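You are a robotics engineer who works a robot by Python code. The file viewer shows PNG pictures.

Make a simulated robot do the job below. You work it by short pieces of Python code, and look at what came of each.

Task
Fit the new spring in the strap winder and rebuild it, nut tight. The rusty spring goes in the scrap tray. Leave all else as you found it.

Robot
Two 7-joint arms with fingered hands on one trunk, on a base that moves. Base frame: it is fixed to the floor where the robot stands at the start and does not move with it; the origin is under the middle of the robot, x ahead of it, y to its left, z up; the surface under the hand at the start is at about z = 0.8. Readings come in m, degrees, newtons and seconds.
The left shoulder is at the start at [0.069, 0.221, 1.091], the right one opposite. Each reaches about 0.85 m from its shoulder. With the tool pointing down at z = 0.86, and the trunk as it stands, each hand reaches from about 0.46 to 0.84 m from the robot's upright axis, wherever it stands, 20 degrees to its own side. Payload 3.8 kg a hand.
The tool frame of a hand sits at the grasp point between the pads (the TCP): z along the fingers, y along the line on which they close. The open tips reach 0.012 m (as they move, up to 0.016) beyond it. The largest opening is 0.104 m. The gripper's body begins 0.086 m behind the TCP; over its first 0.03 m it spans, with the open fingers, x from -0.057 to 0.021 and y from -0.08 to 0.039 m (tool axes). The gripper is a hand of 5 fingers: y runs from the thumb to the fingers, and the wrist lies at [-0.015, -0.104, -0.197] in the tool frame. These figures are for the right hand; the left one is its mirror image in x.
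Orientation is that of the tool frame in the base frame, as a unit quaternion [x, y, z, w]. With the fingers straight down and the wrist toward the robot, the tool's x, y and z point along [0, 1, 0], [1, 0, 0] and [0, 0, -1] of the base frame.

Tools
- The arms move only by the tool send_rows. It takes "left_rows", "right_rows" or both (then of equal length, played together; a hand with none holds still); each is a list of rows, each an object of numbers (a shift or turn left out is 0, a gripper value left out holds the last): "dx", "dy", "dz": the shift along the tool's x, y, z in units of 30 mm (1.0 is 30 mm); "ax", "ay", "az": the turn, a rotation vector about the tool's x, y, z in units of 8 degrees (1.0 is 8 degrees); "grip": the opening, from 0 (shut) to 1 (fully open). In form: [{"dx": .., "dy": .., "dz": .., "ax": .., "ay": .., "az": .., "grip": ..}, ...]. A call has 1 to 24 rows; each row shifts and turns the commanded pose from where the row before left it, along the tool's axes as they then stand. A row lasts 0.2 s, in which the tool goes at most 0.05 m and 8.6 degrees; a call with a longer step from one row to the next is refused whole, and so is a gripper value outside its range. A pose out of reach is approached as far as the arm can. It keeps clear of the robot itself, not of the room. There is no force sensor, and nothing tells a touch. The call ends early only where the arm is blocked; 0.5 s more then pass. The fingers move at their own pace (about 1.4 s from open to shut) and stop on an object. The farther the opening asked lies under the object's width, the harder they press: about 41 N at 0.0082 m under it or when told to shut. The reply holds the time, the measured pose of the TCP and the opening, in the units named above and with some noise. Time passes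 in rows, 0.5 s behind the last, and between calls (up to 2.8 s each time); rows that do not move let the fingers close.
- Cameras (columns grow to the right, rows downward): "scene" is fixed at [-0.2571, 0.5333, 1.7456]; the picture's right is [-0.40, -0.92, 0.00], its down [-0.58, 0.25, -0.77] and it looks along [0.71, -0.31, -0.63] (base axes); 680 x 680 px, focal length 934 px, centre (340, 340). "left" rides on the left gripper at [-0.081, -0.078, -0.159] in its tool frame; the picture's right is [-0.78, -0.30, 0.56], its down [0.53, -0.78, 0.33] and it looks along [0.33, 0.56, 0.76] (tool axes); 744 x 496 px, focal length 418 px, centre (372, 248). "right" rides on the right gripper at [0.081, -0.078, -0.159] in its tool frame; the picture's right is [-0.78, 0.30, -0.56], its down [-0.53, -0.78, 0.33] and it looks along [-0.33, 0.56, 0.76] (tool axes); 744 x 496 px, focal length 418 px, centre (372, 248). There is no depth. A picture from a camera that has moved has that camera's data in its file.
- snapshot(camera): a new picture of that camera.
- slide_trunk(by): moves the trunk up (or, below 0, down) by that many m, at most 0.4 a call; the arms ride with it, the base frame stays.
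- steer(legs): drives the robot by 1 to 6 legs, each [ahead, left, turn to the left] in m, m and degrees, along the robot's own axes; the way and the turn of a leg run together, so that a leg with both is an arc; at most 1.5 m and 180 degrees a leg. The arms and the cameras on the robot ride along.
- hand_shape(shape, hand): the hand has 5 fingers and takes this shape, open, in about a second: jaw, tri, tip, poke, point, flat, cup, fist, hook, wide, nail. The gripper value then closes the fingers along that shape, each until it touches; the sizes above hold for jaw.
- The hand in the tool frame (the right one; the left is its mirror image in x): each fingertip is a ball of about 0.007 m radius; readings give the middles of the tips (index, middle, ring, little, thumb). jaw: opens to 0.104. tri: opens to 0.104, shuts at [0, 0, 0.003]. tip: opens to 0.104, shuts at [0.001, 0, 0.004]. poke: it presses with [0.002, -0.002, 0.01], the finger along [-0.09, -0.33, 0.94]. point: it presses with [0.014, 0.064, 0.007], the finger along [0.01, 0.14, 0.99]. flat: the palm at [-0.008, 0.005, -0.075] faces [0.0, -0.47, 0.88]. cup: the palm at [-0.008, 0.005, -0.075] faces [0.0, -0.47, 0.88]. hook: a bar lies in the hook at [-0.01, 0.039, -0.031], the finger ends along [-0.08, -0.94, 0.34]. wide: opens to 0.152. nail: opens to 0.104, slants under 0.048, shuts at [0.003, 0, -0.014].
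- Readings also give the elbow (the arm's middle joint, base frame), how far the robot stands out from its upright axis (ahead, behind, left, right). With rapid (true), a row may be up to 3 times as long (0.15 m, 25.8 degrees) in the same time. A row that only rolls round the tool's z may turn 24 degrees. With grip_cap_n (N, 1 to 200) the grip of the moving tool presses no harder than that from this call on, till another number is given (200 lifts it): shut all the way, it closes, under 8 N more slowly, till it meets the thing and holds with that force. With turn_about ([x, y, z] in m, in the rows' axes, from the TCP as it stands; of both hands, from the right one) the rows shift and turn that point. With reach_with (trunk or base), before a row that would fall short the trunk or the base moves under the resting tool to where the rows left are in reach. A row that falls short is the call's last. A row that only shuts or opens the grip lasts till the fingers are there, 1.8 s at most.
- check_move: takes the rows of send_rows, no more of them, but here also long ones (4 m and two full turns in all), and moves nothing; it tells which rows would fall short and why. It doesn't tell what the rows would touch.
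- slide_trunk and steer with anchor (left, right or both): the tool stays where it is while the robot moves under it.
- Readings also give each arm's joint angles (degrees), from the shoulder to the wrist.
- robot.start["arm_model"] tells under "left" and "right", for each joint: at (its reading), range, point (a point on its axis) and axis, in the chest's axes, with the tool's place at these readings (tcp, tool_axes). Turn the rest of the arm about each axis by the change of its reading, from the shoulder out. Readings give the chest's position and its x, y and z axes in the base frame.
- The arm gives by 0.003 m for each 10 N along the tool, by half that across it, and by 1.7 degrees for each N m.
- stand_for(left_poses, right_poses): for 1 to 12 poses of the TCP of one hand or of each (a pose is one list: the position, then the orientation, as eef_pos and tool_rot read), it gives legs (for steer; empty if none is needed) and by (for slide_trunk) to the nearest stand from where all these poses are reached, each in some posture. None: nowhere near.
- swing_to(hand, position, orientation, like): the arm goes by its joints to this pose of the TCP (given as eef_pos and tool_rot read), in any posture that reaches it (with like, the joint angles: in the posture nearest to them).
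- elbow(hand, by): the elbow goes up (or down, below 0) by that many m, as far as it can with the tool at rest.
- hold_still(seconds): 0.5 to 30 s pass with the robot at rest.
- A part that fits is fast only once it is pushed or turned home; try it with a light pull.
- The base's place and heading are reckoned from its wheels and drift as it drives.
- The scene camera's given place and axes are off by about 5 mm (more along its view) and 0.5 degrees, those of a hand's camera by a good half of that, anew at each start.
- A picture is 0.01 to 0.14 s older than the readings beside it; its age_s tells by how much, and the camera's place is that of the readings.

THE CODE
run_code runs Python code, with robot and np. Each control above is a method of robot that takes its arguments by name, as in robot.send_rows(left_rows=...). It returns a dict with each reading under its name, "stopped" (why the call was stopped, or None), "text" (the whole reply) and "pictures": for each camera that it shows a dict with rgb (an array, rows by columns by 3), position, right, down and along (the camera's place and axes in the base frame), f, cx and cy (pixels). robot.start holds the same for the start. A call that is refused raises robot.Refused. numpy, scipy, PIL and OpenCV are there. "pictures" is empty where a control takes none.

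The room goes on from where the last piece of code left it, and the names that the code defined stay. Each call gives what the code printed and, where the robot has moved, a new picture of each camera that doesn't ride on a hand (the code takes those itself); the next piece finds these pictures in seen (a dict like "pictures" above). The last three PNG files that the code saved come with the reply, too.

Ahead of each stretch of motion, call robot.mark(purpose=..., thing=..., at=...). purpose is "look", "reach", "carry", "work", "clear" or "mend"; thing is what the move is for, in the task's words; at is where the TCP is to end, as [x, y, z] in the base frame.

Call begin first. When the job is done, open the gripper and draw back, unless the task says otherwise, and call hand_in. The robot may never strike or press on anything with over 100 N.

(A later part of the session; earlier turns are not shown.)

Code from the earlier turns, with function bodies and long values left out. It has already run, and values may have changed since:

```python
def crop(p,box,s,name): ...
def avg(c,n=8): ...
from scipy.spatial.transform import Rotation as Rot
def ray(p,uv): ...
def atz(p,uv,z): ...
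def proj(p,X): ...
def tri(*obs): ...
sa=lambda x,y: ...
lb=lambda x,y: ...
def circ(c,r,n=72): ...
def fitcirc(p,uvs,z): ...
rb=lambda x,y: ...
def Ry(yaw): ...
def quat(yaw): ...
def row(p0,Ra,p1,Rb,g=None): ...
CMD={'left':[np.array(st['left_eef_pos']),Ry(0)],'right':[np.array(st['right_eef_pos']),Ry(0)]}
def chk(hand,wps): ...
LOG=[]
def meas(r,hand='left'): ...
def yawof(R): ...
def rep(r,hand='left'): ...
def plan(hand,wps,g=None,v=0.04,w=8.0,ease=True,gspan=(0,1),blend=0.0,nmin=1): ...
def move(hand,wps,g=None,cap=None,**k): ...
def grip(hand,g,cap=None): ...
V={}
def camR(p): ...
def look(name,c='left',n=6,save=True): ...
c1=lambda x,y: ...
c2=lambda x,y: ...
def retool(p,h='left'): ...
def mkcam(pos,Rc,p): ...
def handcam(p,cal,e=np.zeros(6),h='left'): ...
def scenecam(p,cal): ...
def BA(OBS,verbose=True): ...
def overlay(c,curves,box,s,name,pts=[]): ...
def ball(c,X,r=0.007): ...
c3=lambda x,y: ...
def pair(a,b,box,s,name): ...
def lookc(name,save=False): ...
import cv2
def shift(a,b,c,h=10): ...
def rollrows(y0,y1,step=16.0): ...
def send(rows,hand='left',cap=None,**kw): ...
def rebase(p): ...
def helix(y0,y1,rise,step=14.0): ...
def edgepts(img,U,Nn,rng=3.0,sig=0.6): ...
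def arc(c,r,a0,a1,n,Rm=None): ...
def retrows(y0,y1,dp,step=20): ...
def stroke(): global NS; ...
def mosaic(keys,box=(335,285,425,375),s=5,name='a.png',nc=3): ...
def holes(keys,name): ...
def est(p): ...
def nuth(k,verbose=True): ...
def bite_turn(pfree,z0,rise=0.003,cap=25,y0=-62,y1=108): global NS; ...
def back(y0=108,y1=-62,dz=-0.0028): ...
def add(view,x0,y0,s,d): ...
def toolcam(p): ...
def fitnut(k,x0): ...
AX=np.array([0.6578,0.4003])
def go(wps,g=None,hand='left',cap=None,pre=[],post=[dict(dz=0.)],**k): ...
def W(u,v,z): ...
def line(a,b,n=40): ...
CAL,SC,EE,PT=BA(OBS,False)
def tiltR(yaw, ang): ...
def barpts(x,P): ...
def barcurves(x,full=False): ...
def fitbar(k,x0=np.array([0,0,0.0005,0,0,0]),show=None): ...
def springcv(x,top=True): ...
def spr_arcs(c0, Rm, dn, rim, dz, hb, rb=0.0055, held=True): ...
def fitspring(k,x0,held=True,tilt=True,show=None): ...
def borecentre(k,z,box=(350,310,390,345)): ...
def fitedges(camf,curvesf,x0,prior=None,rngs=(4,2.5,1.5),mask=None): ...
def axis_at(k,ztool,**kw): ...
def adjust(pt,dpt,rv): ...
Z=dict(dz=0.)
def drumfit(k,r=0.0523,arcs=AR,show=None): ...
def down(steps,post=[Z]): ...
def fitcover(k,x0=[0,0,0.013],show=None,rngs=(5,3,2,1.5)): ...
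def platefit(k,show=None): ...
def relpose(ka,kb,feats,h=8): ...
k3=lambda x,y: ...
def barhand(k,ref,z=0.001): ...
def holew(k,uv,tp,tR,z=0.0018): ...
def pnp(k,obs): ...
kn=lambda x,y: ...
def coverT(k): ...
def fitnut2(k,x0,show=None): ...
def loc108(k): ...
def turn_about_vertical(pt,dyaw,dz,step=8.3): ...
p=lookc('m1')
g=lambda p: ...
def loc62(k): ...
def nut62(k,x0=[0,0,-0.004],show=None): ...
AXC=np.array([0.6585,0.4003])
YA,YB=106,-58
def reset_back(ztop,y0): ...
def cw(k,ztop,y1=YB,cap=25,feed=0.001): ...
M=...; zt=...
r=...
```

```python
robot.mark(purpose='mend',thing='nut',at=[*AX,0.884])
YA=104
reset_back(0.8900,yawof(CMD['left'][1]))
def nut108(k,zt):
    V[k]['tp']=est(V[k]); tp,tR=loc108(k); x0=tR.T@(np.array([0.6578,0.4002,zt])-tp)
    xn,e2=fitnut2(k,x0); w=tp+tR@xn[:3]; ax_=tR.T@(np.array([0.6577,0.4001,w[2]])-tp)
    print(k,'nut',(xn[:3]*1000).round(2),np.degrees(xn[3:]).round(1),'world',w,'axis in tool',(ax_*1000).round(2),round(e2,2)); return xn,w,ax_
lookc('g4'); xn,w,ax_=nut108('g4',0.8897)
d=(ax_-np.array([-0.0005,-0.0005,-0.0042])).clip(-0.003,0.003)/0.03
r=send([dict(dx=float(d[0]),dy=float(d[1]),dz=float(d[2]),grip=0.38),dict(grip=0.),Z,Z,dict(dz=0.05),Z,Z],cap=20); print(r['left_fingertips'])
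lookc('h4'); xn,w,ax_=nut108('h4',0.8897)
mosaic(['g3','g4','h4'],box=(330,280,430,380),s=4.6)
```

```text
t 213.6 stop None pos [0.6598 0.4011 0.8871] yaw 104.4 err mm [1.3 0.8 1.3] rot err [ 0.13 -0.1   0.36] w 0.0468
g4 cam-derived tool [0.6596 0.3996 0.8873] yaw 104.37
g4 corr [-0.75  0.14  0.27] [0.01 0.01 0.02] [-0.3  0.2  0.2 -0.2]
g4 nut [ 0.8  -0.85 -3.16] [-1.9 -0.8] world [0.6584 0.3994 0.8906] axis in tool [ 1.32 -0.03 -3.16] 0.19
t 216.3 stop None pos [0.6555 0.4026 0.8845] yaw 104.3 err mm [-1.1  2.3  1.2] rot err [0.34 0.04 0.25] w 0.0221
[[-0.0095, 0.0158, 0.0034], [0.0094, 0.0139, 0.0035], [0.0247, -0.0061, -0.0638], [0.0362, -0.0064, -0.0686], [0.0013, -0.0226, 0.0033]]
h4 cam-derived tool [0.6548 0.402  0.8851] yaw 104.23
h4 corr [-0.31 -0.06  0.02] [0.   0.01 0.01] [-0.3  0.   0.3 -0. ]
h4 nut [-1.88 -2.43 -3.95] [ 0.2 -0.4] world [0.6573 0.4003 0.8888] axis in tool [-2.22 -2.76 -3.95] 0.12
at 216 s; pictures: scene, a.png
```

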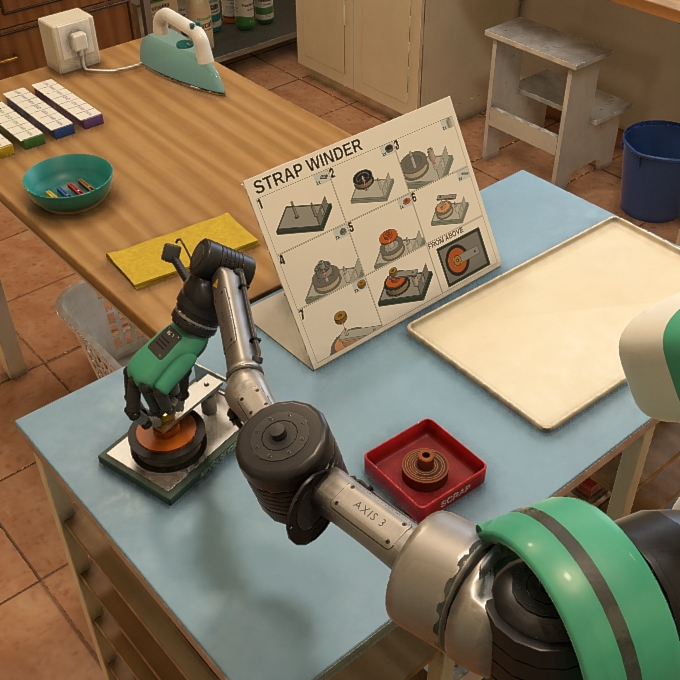

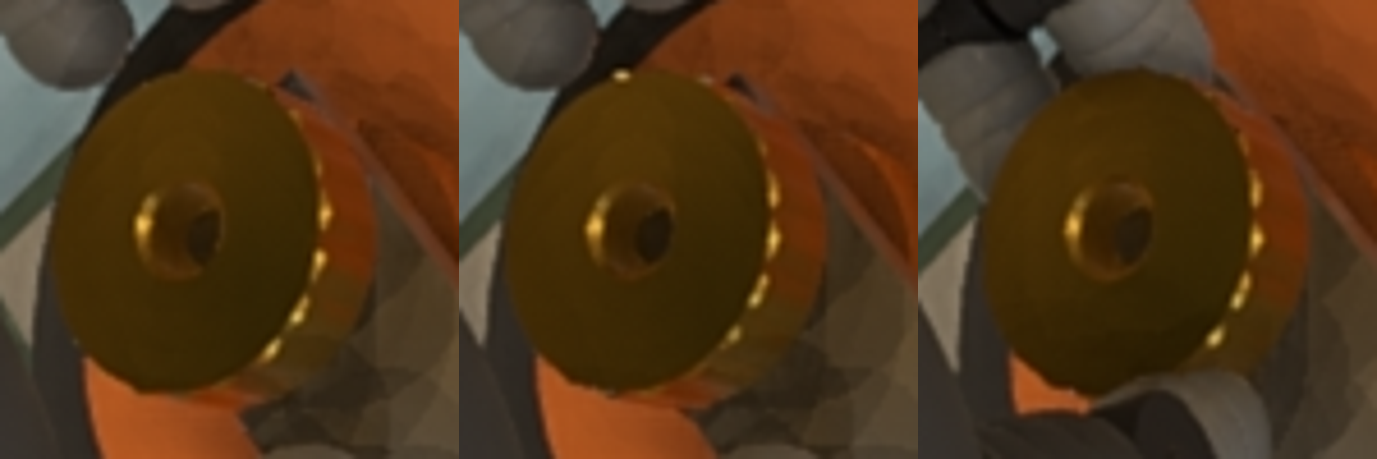

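```python
pt=CMD['left'][1].T@(np.array([0.6576,0.3999,CMD['left'][0][2]])-CMD['left'][0]); print(pt)
r=send(turn_about_vertical(pt,-160,-0.0018)+[Z]); print(r['left_fingertips'],r['left_joint angles'])
p=lookc('m4'); p['tp']=est(p); M=4
tp,tR=loc62('m4'); nut62('m4',tR.T@(np.array([0.6582,0.4006,0.8885])-tp))
mosaic(['m1','m3','m4','a3','a4','a5'],box=(335,285,425,375),s=5)
```

```text
[-0.0009 -0.0006  0.    ]
t 220.7 stop None pos [0.6613 0.3996 0.8834] yaw -55.7 err mm [ 2.6 -0.2  1.9] rot err [-0.15 -0.29  0.33] w 0.0203
[[-0.009, 0.0172, 0.0039], [0.0099, 0.014, 0.0033], [0.0248, -0.0042, -0.0658], [0.037, -0.0049, -0.0705], [0.0027, -0.0221, 0.003]] [90.9, 43.5, -61.6, 35.1, 102.7, -80.4, -68.4]
m4 cam-derived tool [0.6612 0.3989 0.8839] yaw -55.56
m4 corr [ 0.72  0.82 -0.3 ] [ 0.03 -0.01  0.03] [-0.   0.4 -0.  -0.2]
m4 corr [ 0.72  0.82 -0.3 ] [ 0.03 -0.01  0.03] [-0.   0.4 -0.  -0.2]
m4 nut [-2.   -1.97 -4.69] [-0.9  0.2] world [0.6592 0.4006 0.888 ] 0.12
at 221 s; pictures: scene, a.png
```

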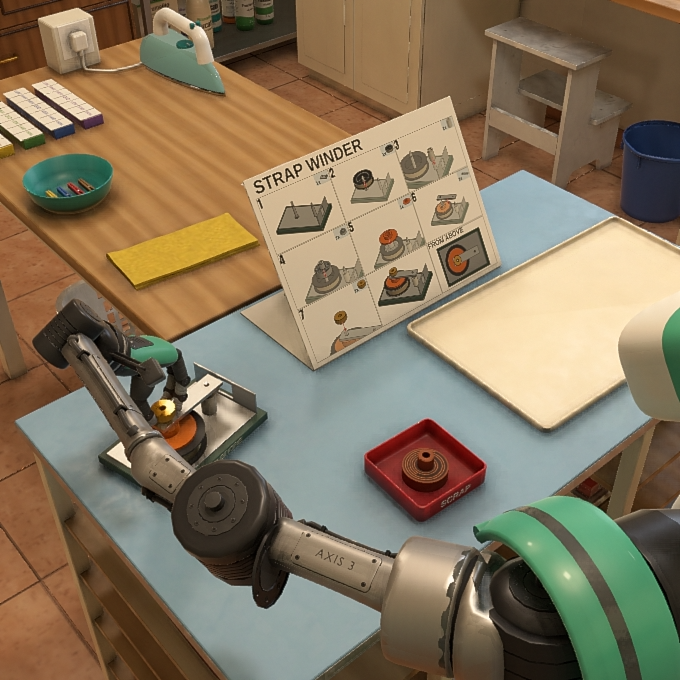

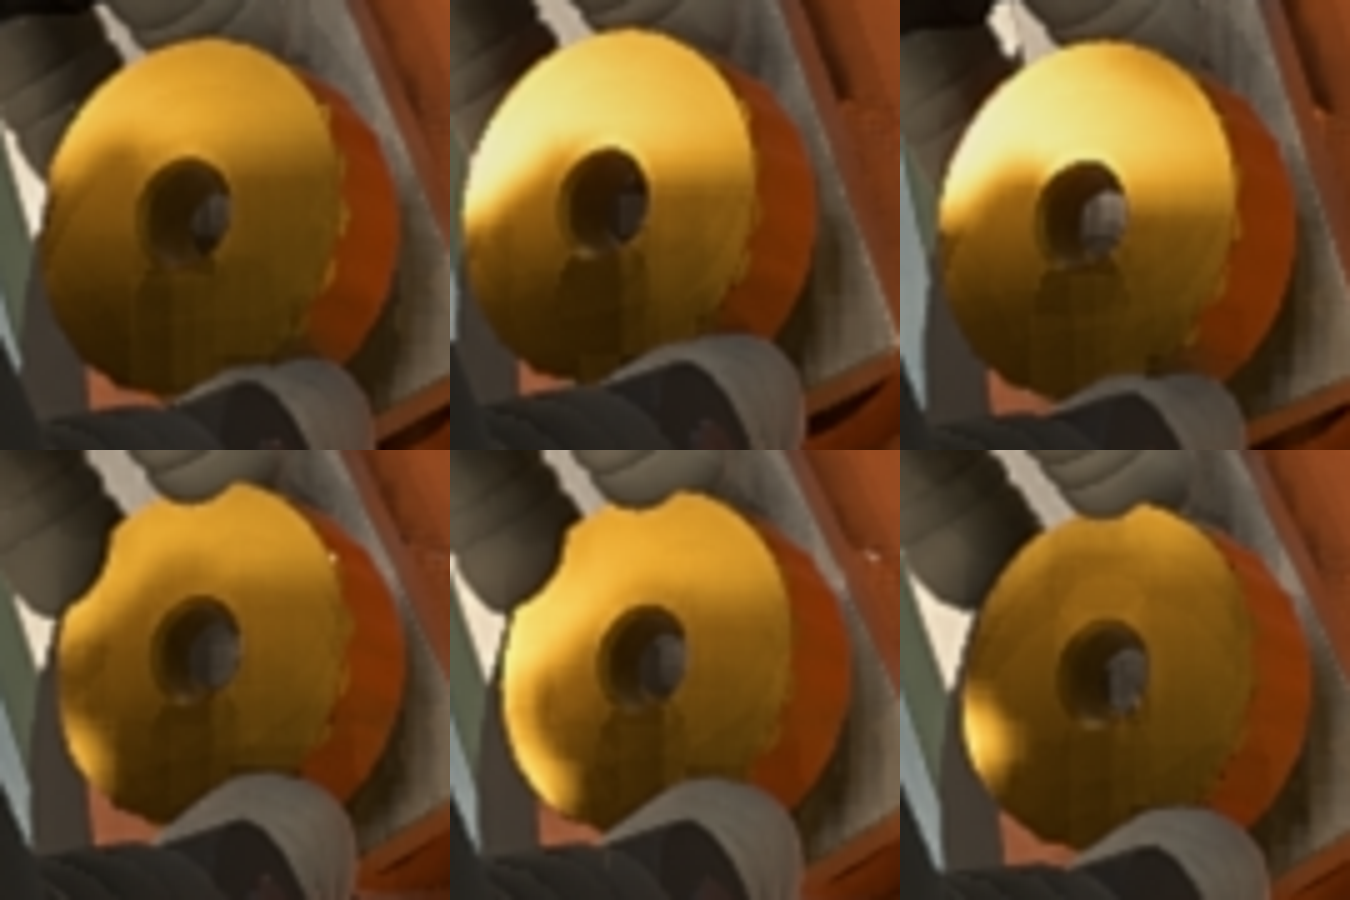

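```python
robot.mark(purpose='work',thing='nut',at=[*AX,0.883])
AXC=np.array([0.6580,0.4000]); YA,YB=106,-58
zt=0.8882
for i in range(3):
    reset_back(zt+0.001,yawof(CMD['left'][1])); M+=1
    cw(M,zt,feed=0.0007); zt-=0.00057
    tp,tR=loc62('m%d'%M); w=nut62('m%d'%M,tR.T@(np.array([0.6585,0.4006,zt])-tp))
    if abs(yawof(tR)-YB)>1.0: break
mosaic(['m5','m6','m%d'%M,'v11','v8','v4'],box=(335,285,425,375),s=5)
s=look('s17','scene',save=False); print(shift(V['s10'],s,[(99,456),(267,414),(194,363)],5))
```

```text
t 224.5 stop None pos [0.6578 0.4008 0.8842] yaw 106.1 err mm [-0.2  0.8 -0.8] rot err [0.23 0.03 0.1 ] w 0.0464
g5 cam-derived tool [0.6561 0.3995 0.8828] yaw 106.04
t 228.1 stop None pos [0.6595 0.4015 0.8844] yaw -57.7 err mm [ 1.5  1.5 -0.9] rot err [-0.46 -0.49  0.27] w 0.0238
[[-0.0089, 0.0189, 0.0029], [0.0087, 0.0168, 0.0029], [0.0244, -0.0045, -0.0658], [0.0378, -0.006, -0.0708], [0.001, -0.02, 0.0018]]
m5 cam-derived tool [0.6589 0.4015 0.885 ] yaw -57.79
m5 corr [1.71 0.47 0.5 ] [-0.01 -0.03  0.06] [-0.1  0.2 -0.1 -0.2]
m5 corr [1.71 0.47 0.5 ] [-0.01 -0.03  0.06] [-0.1  0.2 -0.1 -0.2]
m5 nut [-4.69 -3.3  -8.43] [-1.9 -6.9] world [0.6551 0.4023 0.8936] 0.38
t 231.9 stop None pos [0.6571 0.3999 0.8855] yaw 106.2 err mm [-0.9 -0.1  1.1] rot err [-0.34 -0.05  0.21] w 0.0463
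g6 cam-derived tool [0.6575 0.4002 0.8851] yaw 106.14
t 236.4 stop None pos [0.6602 0.3986 0.8827] yaw -58.1 err mm [ 2.2 -1.4 -0.4] rot err [-0.22 -0.06 -0.06] w 0.018
[[-0.0093, 0.016, 0.0039], [0.0085, 0.0159, 0.0043], [0.0249, -0.0039, -0.0662], [0.0369, -0.0066, -0.0689], [0.0017, -0.0213, 0.0035]]
m6 cam-derived tool [0.6585 0.4004 0.8836] yaw -58.19
m6 corr [-0.43 -0.32 -0.13] [ 0.01  0.01 -0.02] [ 0.1  0.3 -0.1 -0.3]
m6 corr [-0.43 -0.32 -0.13] [ 0.01  0.01 -0.02] [ 0.1  0.3 -0.1 -0.3]
m6 nut [ 0.33 -1.   -3.5 ] [-0.7  0.4] world [0.6587 0.4002 0.8865] 0.19
t 240.3 stop None pos [0.6564 0.4005 0.8821] yaw 106.1 err mm [-1.6  0.5 -1.8] rot err [-0.08 -0.24  0.1 ] w 0.0471
g7 cam-derived tool [0.6556 0.4    0.882 ] yaw 106.03
t 244.6 stop None pos [0.6605 0.4022 0.8823] yaw -57.7 err mm [ 2.5  2.2 -2.1] rot err [-0.03 -0.72  0.27] w 0.0207
[[-0.009, 0.0184, 0.0038], [0.0087, 0.0148, 0.0036], [0.0249, -0.0037, -0.0661], [0.036, -0.0063, -0.0704], [-0.0008, -0.0199, 0.0015]]
m7 cam-derived tool [0.6612 0.4029 0.8838] yaw -57.69
m7 corr [ 0.05 -0.32  0.26] [-0.02 -0.    0.  ] [-0. -0.  0. -0.]
m7 corr [ 0.05 -0.32  0.26] [-0.02 -0.    0.  ] [-0. -0.  0. -0.]
m7 nut [-3.23 -0.24 -3.44] [-0.2 -0.3] world [0.658  0.4007 0.8867] 0.11
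[[-0.7900000214576721, -1.2699999809265137], [0.0, -0.009999999776482582], [0.029999999329447746, -0.029999999329447746]]
at 245 s; pictures: scene, a.png
```

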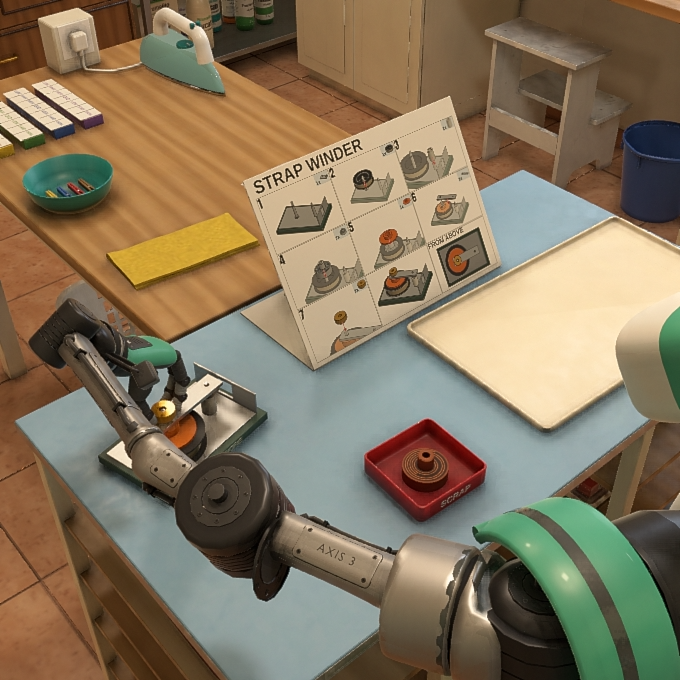

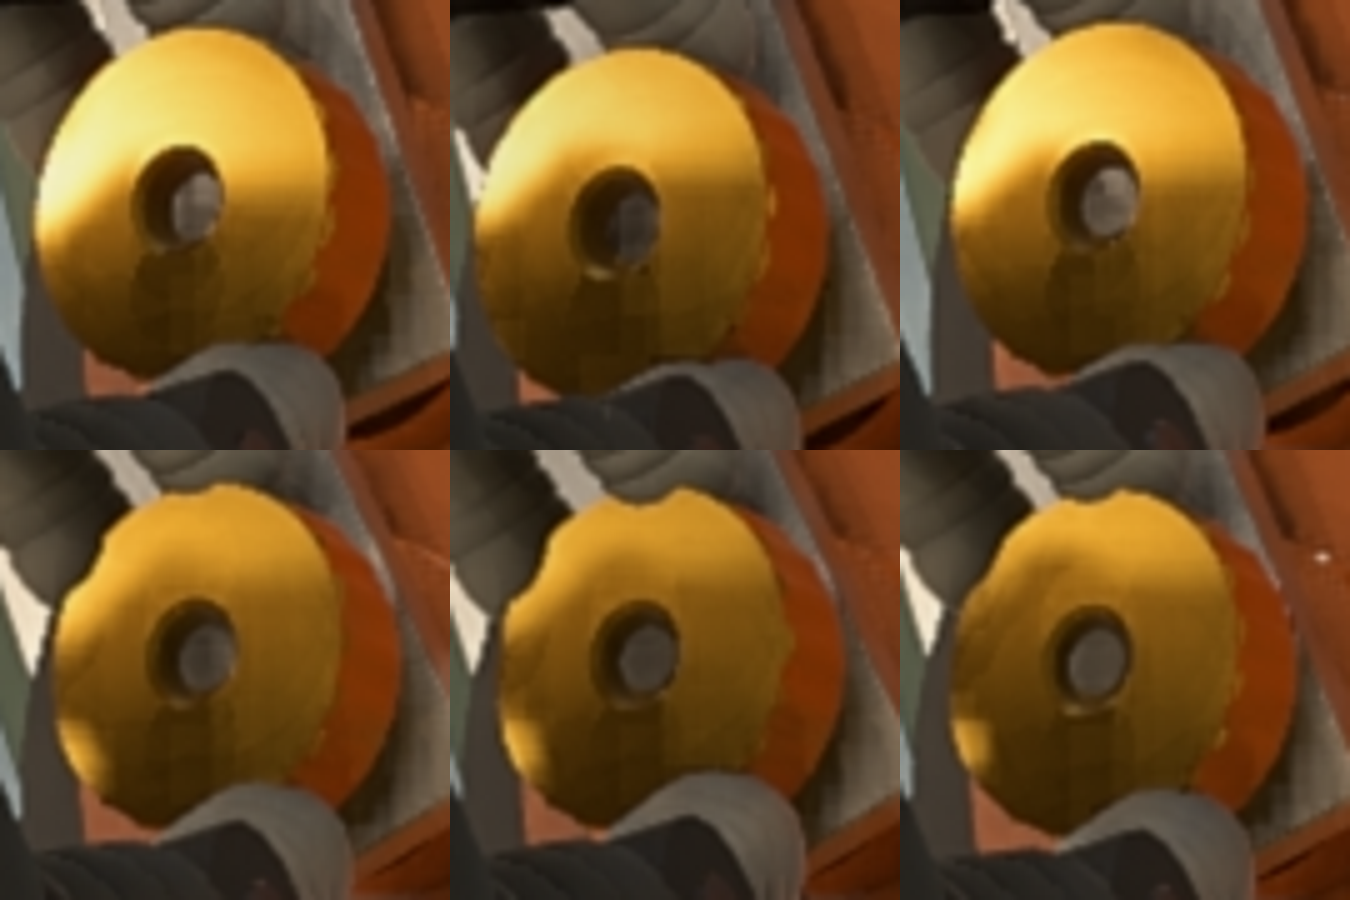

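```python
def depth_in_hole(k,d0):
    p=V[k]; Tc=toolcam(p); Rm=p['tR'].T@Ry(yawof(p['tR']))
    tp,tR=loc62(k); x0=tR.T@(np.array([0.6583,0.4006,0.885+d0-0.001])-tp)
    xn,e=fitnut2(k,x0); xn=xn[:3]
    xh,e1,n=fitedges(lambda x:Tc,lambda x:[arc([x[0],x[1],xn[2]],0.0049,90,250,30,Rm),arc([x[0],x[1],xn[2]],0.0049,0,60,10,Rm)],xn[:2],prior=lambda x:(x-xn[:2])/0.0003,rngs=(2,1.5))
    c0=np.r_[xh,xn[2]]
    xs,e2,n=fitedges(lambda x:Tc,lambda x:[arc(c0+Rm[:,2]*x[0],0.003,-30,110,30,Rm)],[d0],rngs=(1.8,1.2))
    return round(xs[0]*1000,2),round(e2,2),round(float((tp+tR@c0)[2]),4)
import io,contextlib
def quiet(f,*a,**k):
    with contextlib.redirect_stdout(io.StringIO()): return f(*a,**k)
for k,d0,ang in [('v4',0.0012,0),('v7',0.0018,175),('v8',0.0018,175),('v10',0.0024,342),('v11',0.0024,342),('a3',0.003,512),('a4',0.0036,682),('m4',0.004,None),('m5',0.0034,None),('m6',0.0028,None),('m7',0.0023,None)]:
    print(k,ang,quiet(depth_in_hole,k,d0))
```

```text
v4 0 (np.float64(1.32), np.float64(0.3), 0.8851)
v7 175 (np.float64(2.13), np.float64(0.11), 0.8862)
v8 175 (np.float64(2.01), np.float64(0.2), 0.8856)
v10 342 (np.float64(2.83), np.float64(0.34), 0.887)
v11 342 (np.float64(2.54), np.float64(0.2), 0.8868)
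a3 512 (np.float64(3.35), np.float64(0.16), 0.8876)
a4 682 (np.float64(4.04), np.float64(0.15), 0.8882)
m4 None (np.float64(4.32), np.float64(0.1), 0.888)
m5 None (np.float64(2.79), np.float64(0.42), 0.8933)
m6 None (np.float64(3.39), np.float64(0.13), 0.8865)
m7 None (np.float64(2.59), np.float64(0.08), 0.8867)
at 245 s; pictures: none, as the robot has not moved
```

```python
zt=0.8865
reset_back(zt+0.0008,yawof(CMD['left'][1])); M=8
cw(M,zt,feed=0.0006); print(quiet(depth_in_hole,'m8',0.002))
zt=0.8859
reset_back(zt+0.0008,yawof(CMD['left'][1])); M=9
p=cw(M,zt,y1=0,cap=35,feed=0.0006)
s=look('s18','scene',save=False); print(shift(V['s10'],s,[(99,456),(267,414),(194,363),(170,504)],5))
mosaic(['m8','m9'],box=(325,275,435,385),s=6)
```

```text
t 248.4 stop None pos [0.6584 0.4    0.8839] yaw 106.1 err mm [0.4 0.  0.8] rot err [0.23 0.03 0.1 ] w 0.0469
g8 cam-derived tool [0.6587 0.4    0.8846] yaw 106.09
t 252.0 stop None pos [0.6585 0.3997 0.8809] yaw -57.7 err mm [ 0.5 -0.3 -0.8] rot err [-0.33 -0.09  0.27] w 0.0213
[[-0.0105, 0.0177, 0.0039], [0.0099, 0.0173, 0.0027], [0.0243, -0.0052, -0.0657], [0.0368, -0.0056, -0.0702], [0.0016, -0.02, 0.0022]]
m8 cam-derived tool [0.6597 0.4007 0.8828] yaw -57.75
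(np.float64(2.2), np.float64(0.1), 0.8865)
t 255.9 stop None pos [0.6568 0.4013 0.8825] yaw 106.0 err mm [-1.2  1.3 -0. ] rot err [-0.02  0.11 -0.02] w 0.0476
g9 cam-derived tool [0.6559 0.3992 0.8814] yaw 105.99
t 258.9 stop None pos [0.6555 0.4014 0.8804] yaw 0.1 err mm [-2.5  1.4 -2.1] rot err [-0.    0.    0.08] w 0.0231
[[-0.0085, 0.0185, 0.0029], [0.0095, 0.0181, 0.0016], [0.0251, -0.0056, -0.0653], [0.0368, -0.0062, -0.0699], [-0.0005, -0.0185, 0.0016]]
m9 cam-derived tool [0.6565 0.4015 0.8821] yaw 0.03
[[-0.46000000834465027, -0.7400000095367432], [-0.019999999552965164, -0.0], [0.03999999910593033, -0.009999999776482582], [-40.060001373291016, -19.639999389648438]]
at 259 s; pictures: scene, a.png
```

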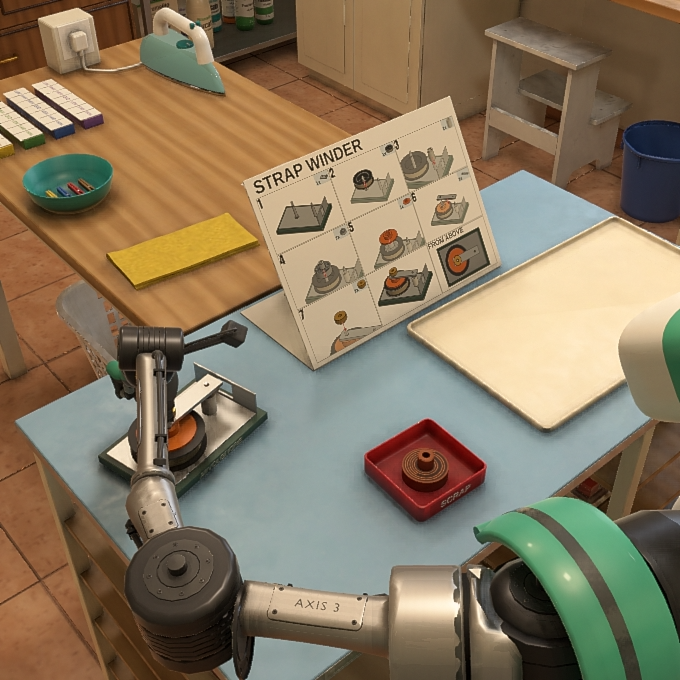

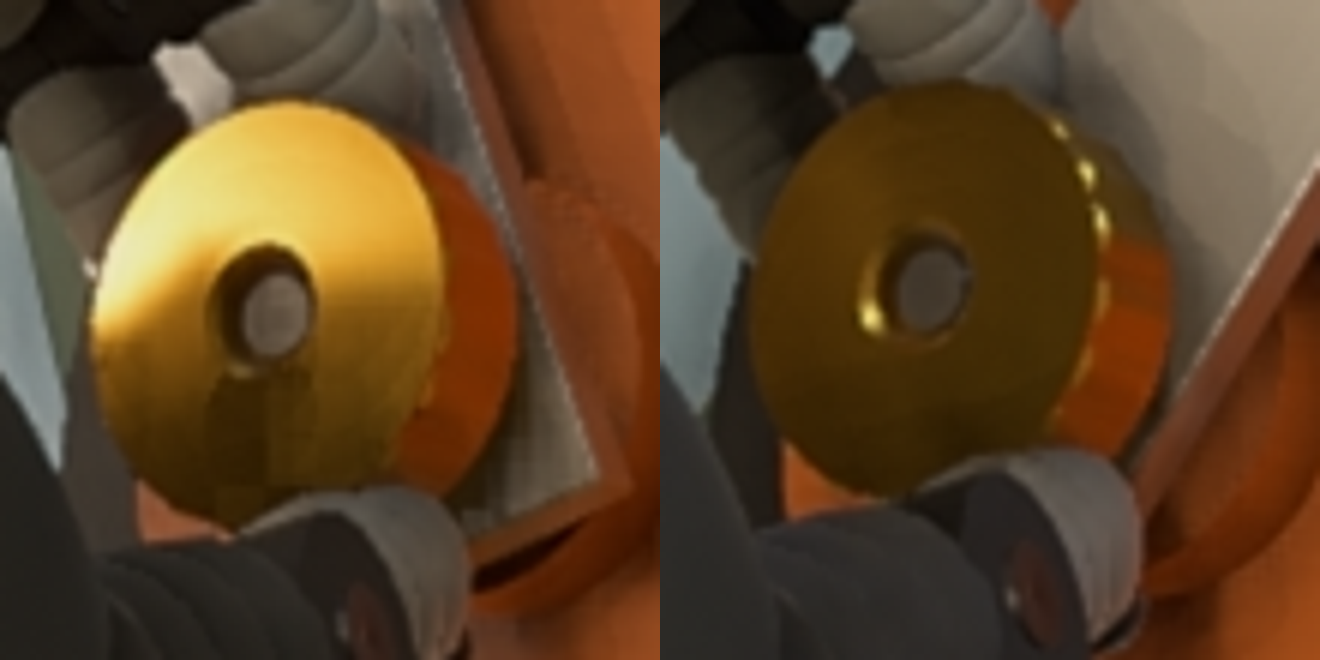

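```python
def step(dy,name,cap=None):
    y0=yawof(CMD['left'][1])
    r=send(helix(y0,y0+dy,-0.0001,9)+[Z],cap=cap); print(r['left_fingertips'][0],r['left_fingertips'][1],r['left_fingertips'][4])
    p=lookc(name); p['tp']=est(p); s=look('s','scene',n=3,save=False)
    sh=np.array(shift(V['s10'],s,[(267,414),(194,363)],5)); lag=(yawof(p['tR'])+yawof(meas(r)[1]))/2-yawof(CMD['left'][1])
    print('lag',round(lag,2),'base shift',sh.round(2).tolist()); return lag,np.abs(sh).max()
ks=['m9']
for i,dy in enumerate([-29,-29]):
    lag,sh=step(dy,'q%d'%i); ks.append('q%d'%i)
    if lag>0.7 or sh>0.4: break
mosaic(ks,box=(335,285,425,375),s=5)
if ks[-1]=='q1': print(quiet(depth_in_hole,'q1',0.0015))
```

```text
t 260.2 stop None pos [0.6568 0.4017 0.8801] yaw -28.7 err mm [-1.2  1.7 -1.9] rot err [-0.28 -0.43  0.34] w 0.0234
[-0.0095, 0.0201, 0.0028] [0.0095, 0.0181, 0.0016] [-0.0005, -0.0185, 0.0016]
q0 cam-derived tool [0.6565 0.4012 0.8793] yaw -28.75
lag 0.3 base shift [[-0.0, -0.01], [-24.7, -11.18]]
at 260 s; pictures: scene, a.png
```

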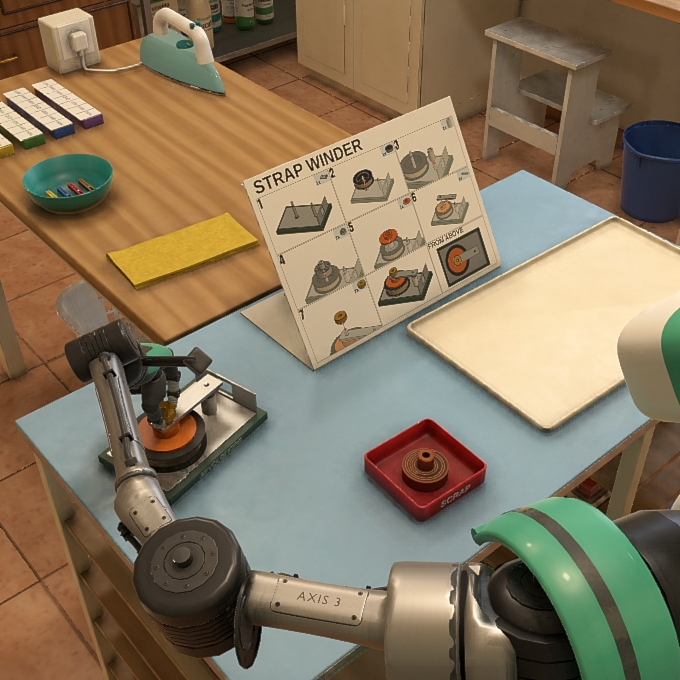

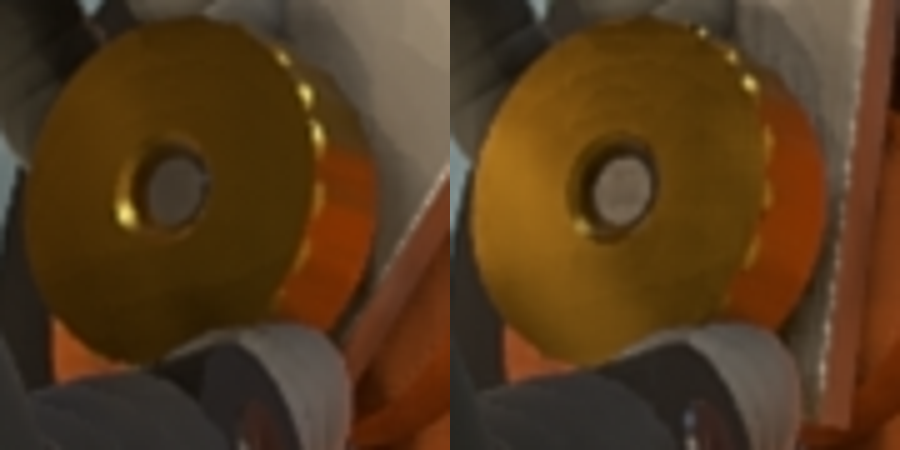

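```python
def step(dy,name,cap=None,dz=0.0):
    y0=yawof(CMD['left'][1])
    r=send(helix(y0,y0+dy,dz,9)+[Z],cap=cap); print(r['left_fingertips'][0],r['left_fingertips'][1],r['left_fingertips'][4])
    p=lookc(name); p['tp']=est(p); s=look('s','scene',n=3,save=False)
    sh=np.array(shift(V['s10'],s,[(267,414),(99,456)],5)); lag=(yawof(p['tR'])+yawof(meas(r)[1]))/2-yawof(CMD['left'][1])
    print('lag',round(lag,2),'base shift',sh.round(2).tolist()); return lag,np.abs(sh[0]).max()
step(-29,'q1',dz=0.0003)
print(quiet(depth_in_hole,'q1',0.0015))
mosaic(['q0','q1','v4'],box=(335,285,425,375),s=5)
```

```text
t 261.8 stop None pos [0.6572 0.4013 0.8805] yaw -57.7 err mm [-0.8  1.3 -1.8] rot err [ 0.02 -0.47  0.27] w 0.0232
[-0.009, 0.0191, 0.0025] [0.0095, 0.0181, 0.0016] [-0.0002, -0.0174, 0.0019]
q1 cam-derived tool [0.6585 0.401  0.881 ] yaw -57.90
lag 0.18 base shift [[0.01, -0.02], [-0.76, -1.22]]
(np.float64(1.52), np.float64(0.06), 0.8853)
at 262 s; pictures: scene, a.png
```

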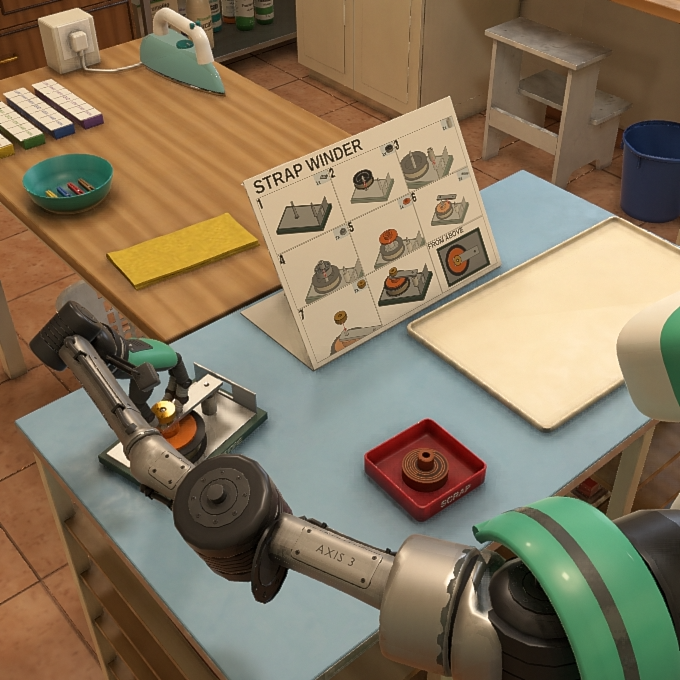

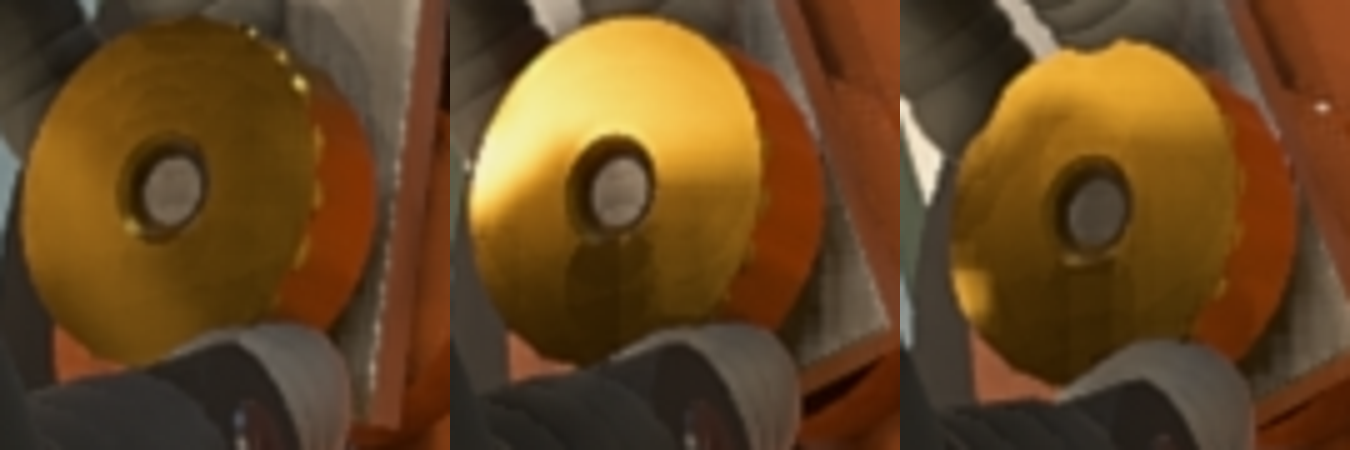

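```python
YA=70
reset_back(0.8853+0.0015,yawof(CMD['left'][1]))
pf=lookc('g10'); e=est(pf)-CMD['left'][0]
r=send([dict(dz=float(np.clip(e[2]*0.7,-0.002,0.002)/0.03),grip=0.36),dict(grip=0.),Z,Z],cap=40); print(r['left_fingertips'])
lookc('r0'); ks=['r0']
for i in range(1,4):
    lag,sh=step(-20,'r%d'%i); ks.append('r%d'%i)
    if lag>0.6 or sh>0.4: break
mosaic(ks,box=(325,265,435,385),s=5,nc=2)
```

```text
t 265.2 stop None pos [0.6586 0.4003 0.8829] yaw 70.1 err mm [0.6 0.3 0.3] rot err [ 0.11 -0.02  0.08] w 0.0473
g10 cam-derived tool [0.6585 0.3998 0.8843] yaw 70.11
t 267.2 stop None pos [0.6571 0.3986 0.8822] yaw 70.0 err mm [-0.9 -1.4  0.3] rot err [ 0.02  0.11 -0.04] w 0.0206
[[-0.0096, 0.0179, 0.0031], [0.0039, 0.0187, 0.0037], [0.0248, -0.005, -0.0638], [0.0368, -0.0058, -0.0699], [0.0029, -0.0192, 0.0022]]
r0 cam-derived tool [0.6572 0.3992 0.882 ] yaw 69.83
t 268.4 stop None pos [0.6544 0.3995 0.8821] yaw 50.4 err mm [-3.6 -0.5  0.2] rot err [0.19 0.18 0.38] w 0.0193
[-0.0138, 0.0181, 0.0025] [0.0093, 0.0187, 0.0027] [-0.0067, -0.0168, 0.0028]
r1 cam-derived tool [0.6543 0.3995 0.8818] yaw 50.26
lag 0.32 base shift [[-0.01, -0.03], [-0.0, -0.1]]
t 269.9 stop None pos [0.6554 0.398  0.8822] yaw 30.4 err mm [-2.6 -2.   0.3] rot err [ 0.1  -0.06  0.41] w 0.0181
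[-0.0173, 0.0122, 0.0018] [0.01, 0.0197, 0.0025] [-0.0016, -0.0177, 0.0016]
r2 cam-derived tool [0.6561 0.3985 0.8823] yaw 30.23
lag 0.32 base shift [[-0.01, -0.03], [-0.03, -0.3]]
t 271.4 stop None pos [0.666  0.3948 0.8831] yaw 9.7 err mm [ 8.  -5.2  1.2] rot err [-0.1  -0.66 -0.34] w 0.009
[-0.011, 0.0064, 0.0023] [0.0096, 0.0125, 0.0018] [-0.0152, 0.0051, -0.0044]
r3 cam-derived tool [0.6656 0.3968 0.8822] yaw 9.49
lag -0.43 base shift [[-0.0, -0.01], [-0.33, -0.6]]
at 271 s; pictures: scene, a.png
```

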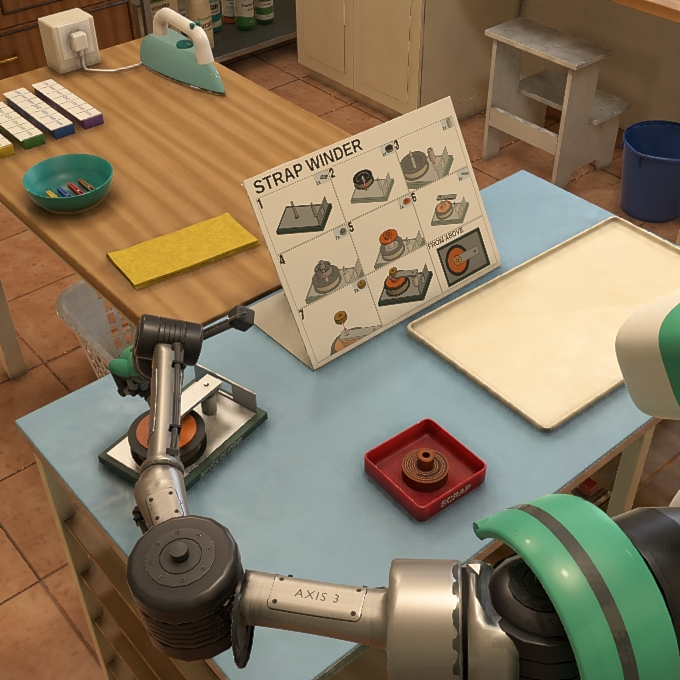

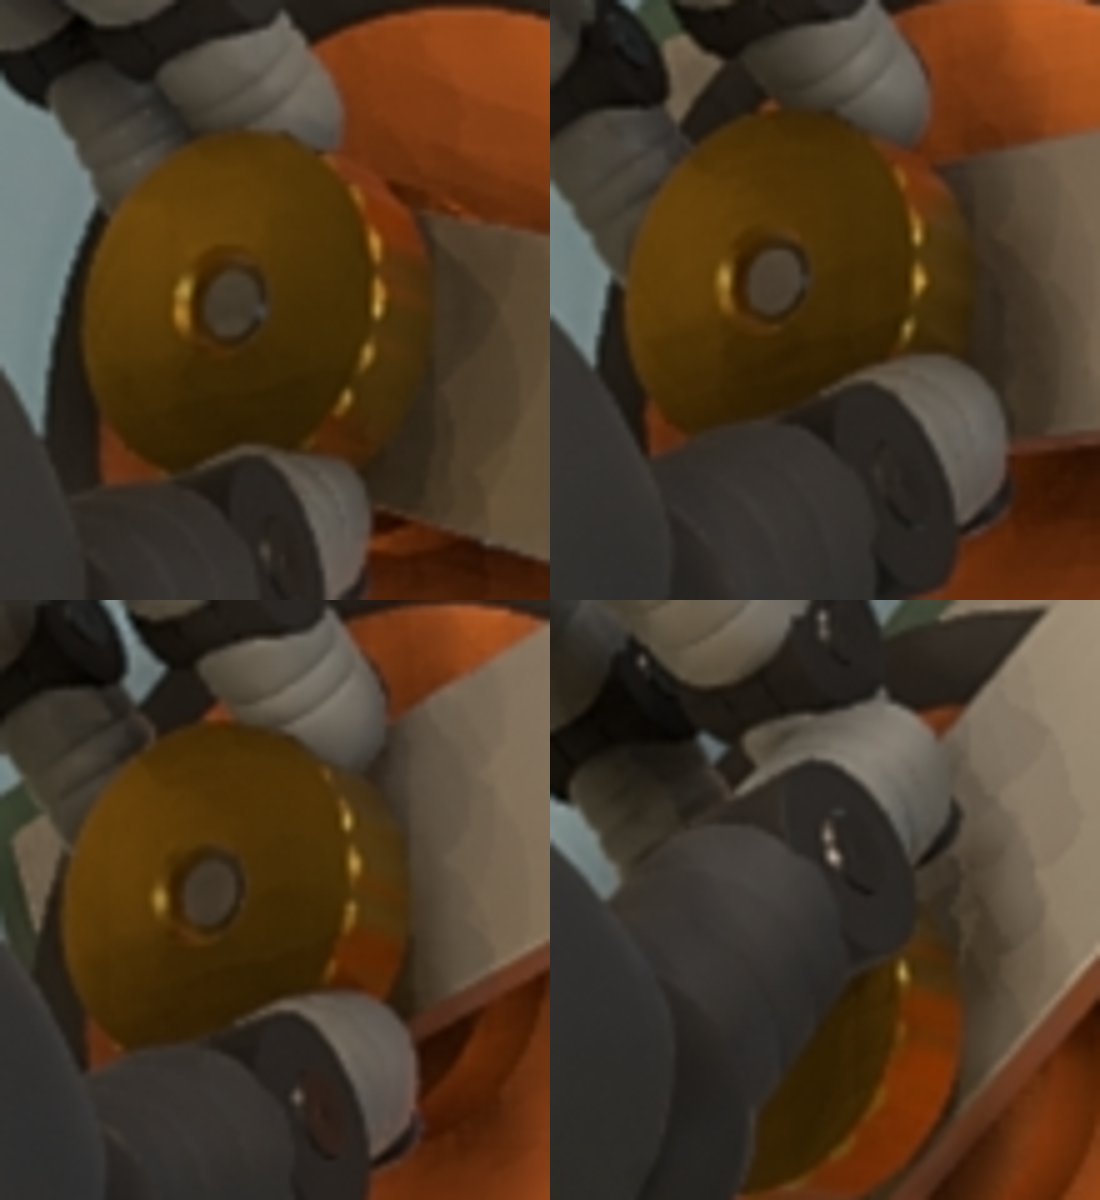

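```python
robot.mark(purpose='mend',thing='nut',at=[*AX,0.895])
r=send([dict(grip=0.47,dz=-0.15),dict(dz=-0.2),dict(dz=-0.08),dict(grip=0.47),Z]); print(r['left_fingertips'])
p=lookc('r4'); p['tp']=est(p)
overlay(handcam(p,CAL),[circ([*AX,0.8853],0.016)],(300,180,560,440),4,'a.png',pts=[PT[k] for k in ['plNR','plFR','pin','bNR']])
mosaic(['g10','r0','r1','r2'],box=(340,290,420,370),s=7,nc=2,name='b.png')
```

```text
t 272.9 stop None pos [0.6565 0.4021 0.8938] yaw 10.0 err mm [-1.5  2.1 -1. ] rot err [-0.24 -0.1  -0.02] w 0.0502
[[-0.0087, 0.0314, 0.0035], [0.0084, 0.0306, 0.0041], [0.0253, -0.0076, -0.0559], [0.0373, -0.0078, -0.0623], [-0.0009, -0.0326, 0.0029]]
r4 cam-derived tool [0.6566 0.4006 0.8927] yaw 10.03
at 273 s; pictures: scene, a.png, b.png
```

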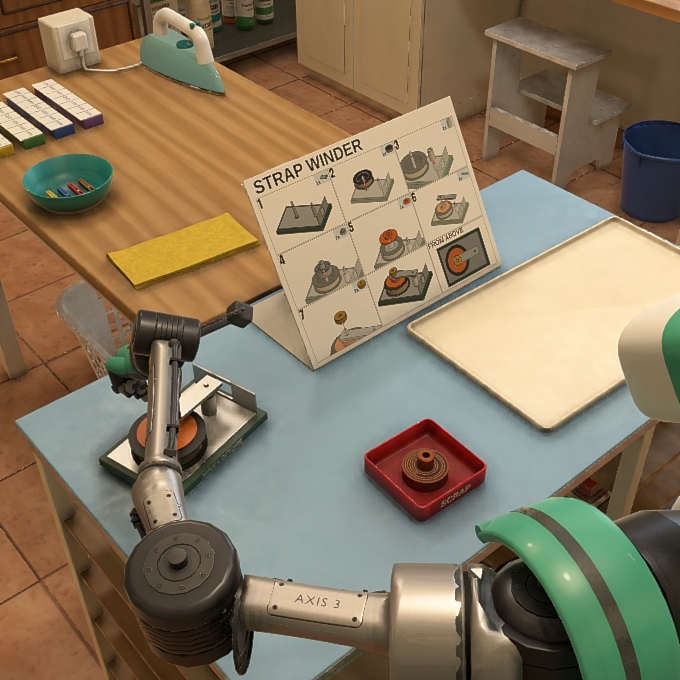

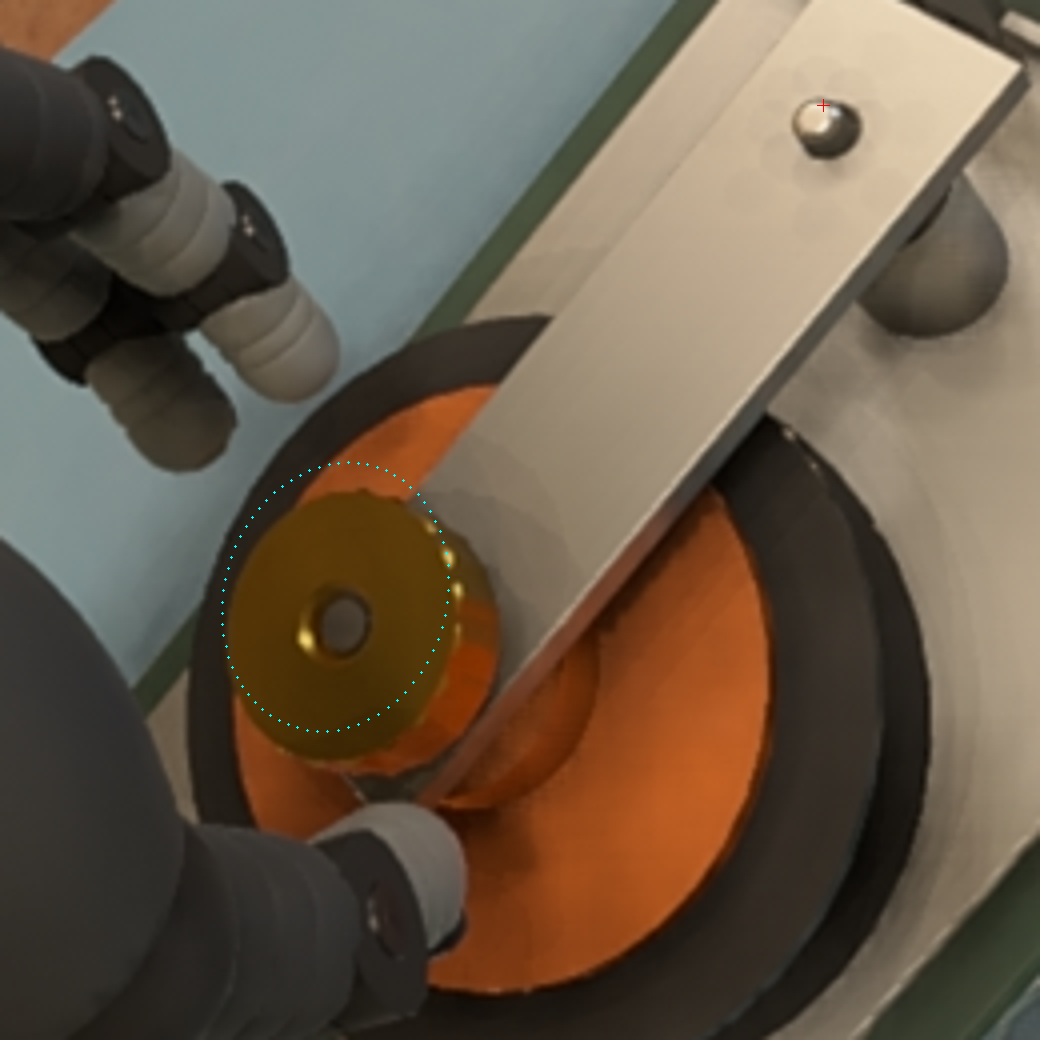

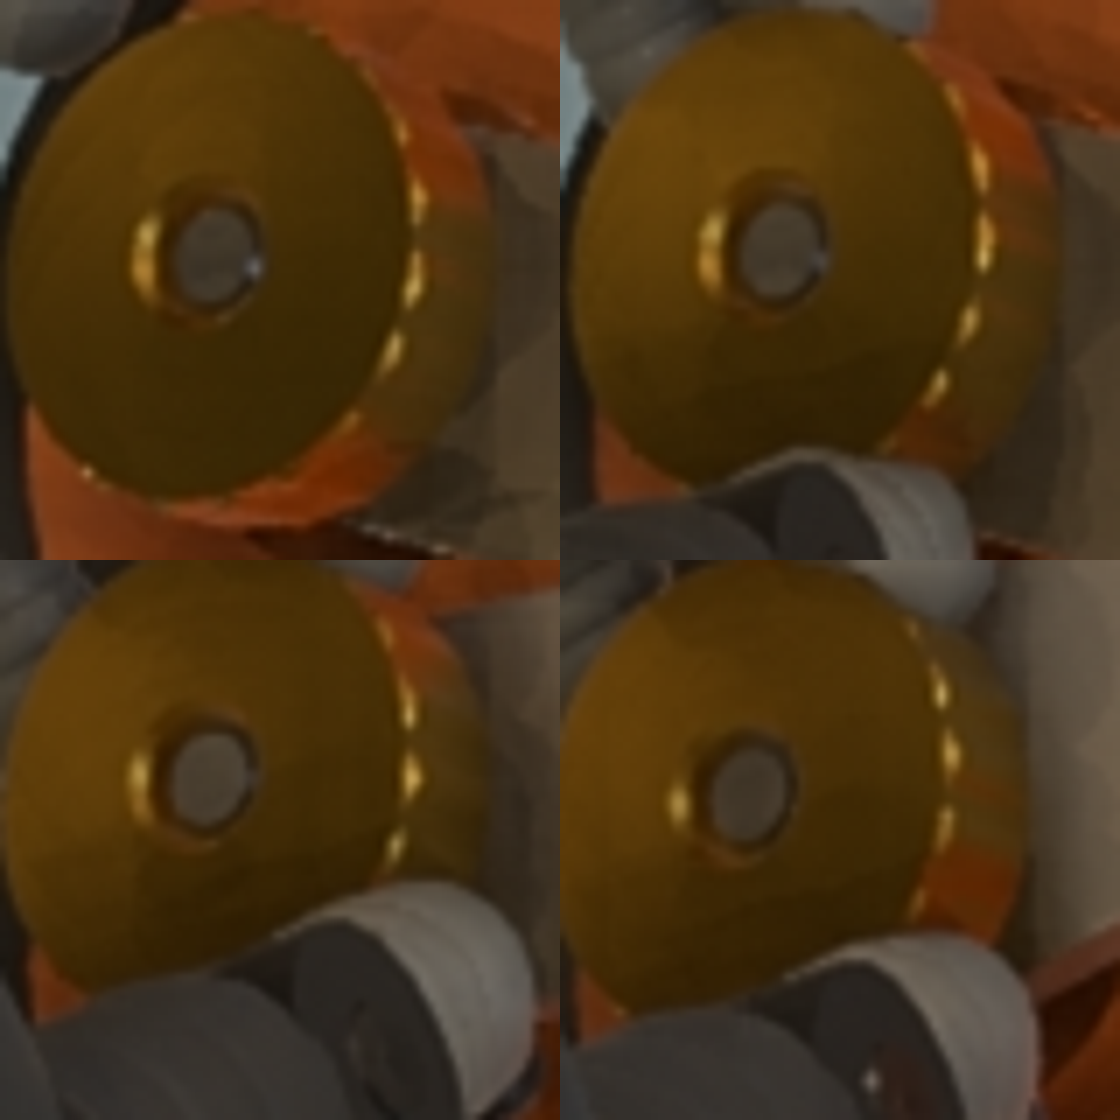

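```python
print(CMD['left'][0], yawof(CMD['left'][1]))
```

```text
[0.658  0.4    0.8948] 9.999999999999984
at 273 s; pictures: none, as the robot has not moved
```

```python
p=lookc('r5',save=True)
s=look('s','scene',n=3,save=False)
print(shift(V['s10'],s,[(267,414),(99,456)],5))
print(p['r']['left_eef_pos'],p['r']['left_fingertips'])
print([k for k in V.keys()])
```

```text
r5 cam-derived tool [0.6566 0.4006 0.8927] yaw 10.03
[[-0.029999999329447746, 0.10000000149011612], [0.12999999523162842, 1.7699999809265137]]
[0.6565, 0.4021, 0.8938] [[-0.0087, 0.0314, 0.0035], [0.0084, 0.0306, 0.0041], [0.0253, -0.0076, -0.0559], [0.0373, -0.0078, -0.0623], [-0.0009, -0.0326, 0.0029]]
['v0', 'v1', 's1', 'v2', 's0', 'v3', 'v4', 'sA', 'v5', 'sB', 'v6', 'sC', 'v7', 'v8', 'v9', 'v10', 'v11', 'v12', 'a3', 'e4', 'a4', 'e5', 'a5', 'e6', 'a6', 'e7', 'v13', 'e8', 'f8', 'e9', 'f9', 'e10', 't10', 't10b', 't10c', 'n1', 's2', 'n2', 'n3', 'n4', 'b1', 's3', 'b1b', 'b2', 'b3', 'b4', 's4', 'b5', 's5', 'b6', 'b7', 'c1', 'c2', 'c3', 'c4', 's6', 'c5', 'c6', 's7', 'c7', 'o1', 'o2', 'o3', 'o4', 's8', 'o5', 's9', 'o6', 'p1', 'p2', 'p3', 'p4', 'p5', 'p6', 'p7', 'p8', 'c8', 's10', 'c9', 'c10', 'c11', 'c12', 'b8', 's11', 'b9', 'b10', 's12', 'b11', 's13', 'b12', 's14', 'b13', 'n5', 's15', 'n6', 'n7', 's16', 'n8', 'm1', 'g2', 'm2', 'g3', 'm3', 'g4', 'h4', 'm4', 'g5', 'm5', 'g6', 'm6', 'g7', 'm7', 's17', 'g8', 'm8', 'g9', 'm9', 's18', 'q0', 's', 'q1', 'g10', 'r0', 'r1', 'r2', 'r3', 'r4', 'r5']
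at 273 s; pictures: r5.png
```

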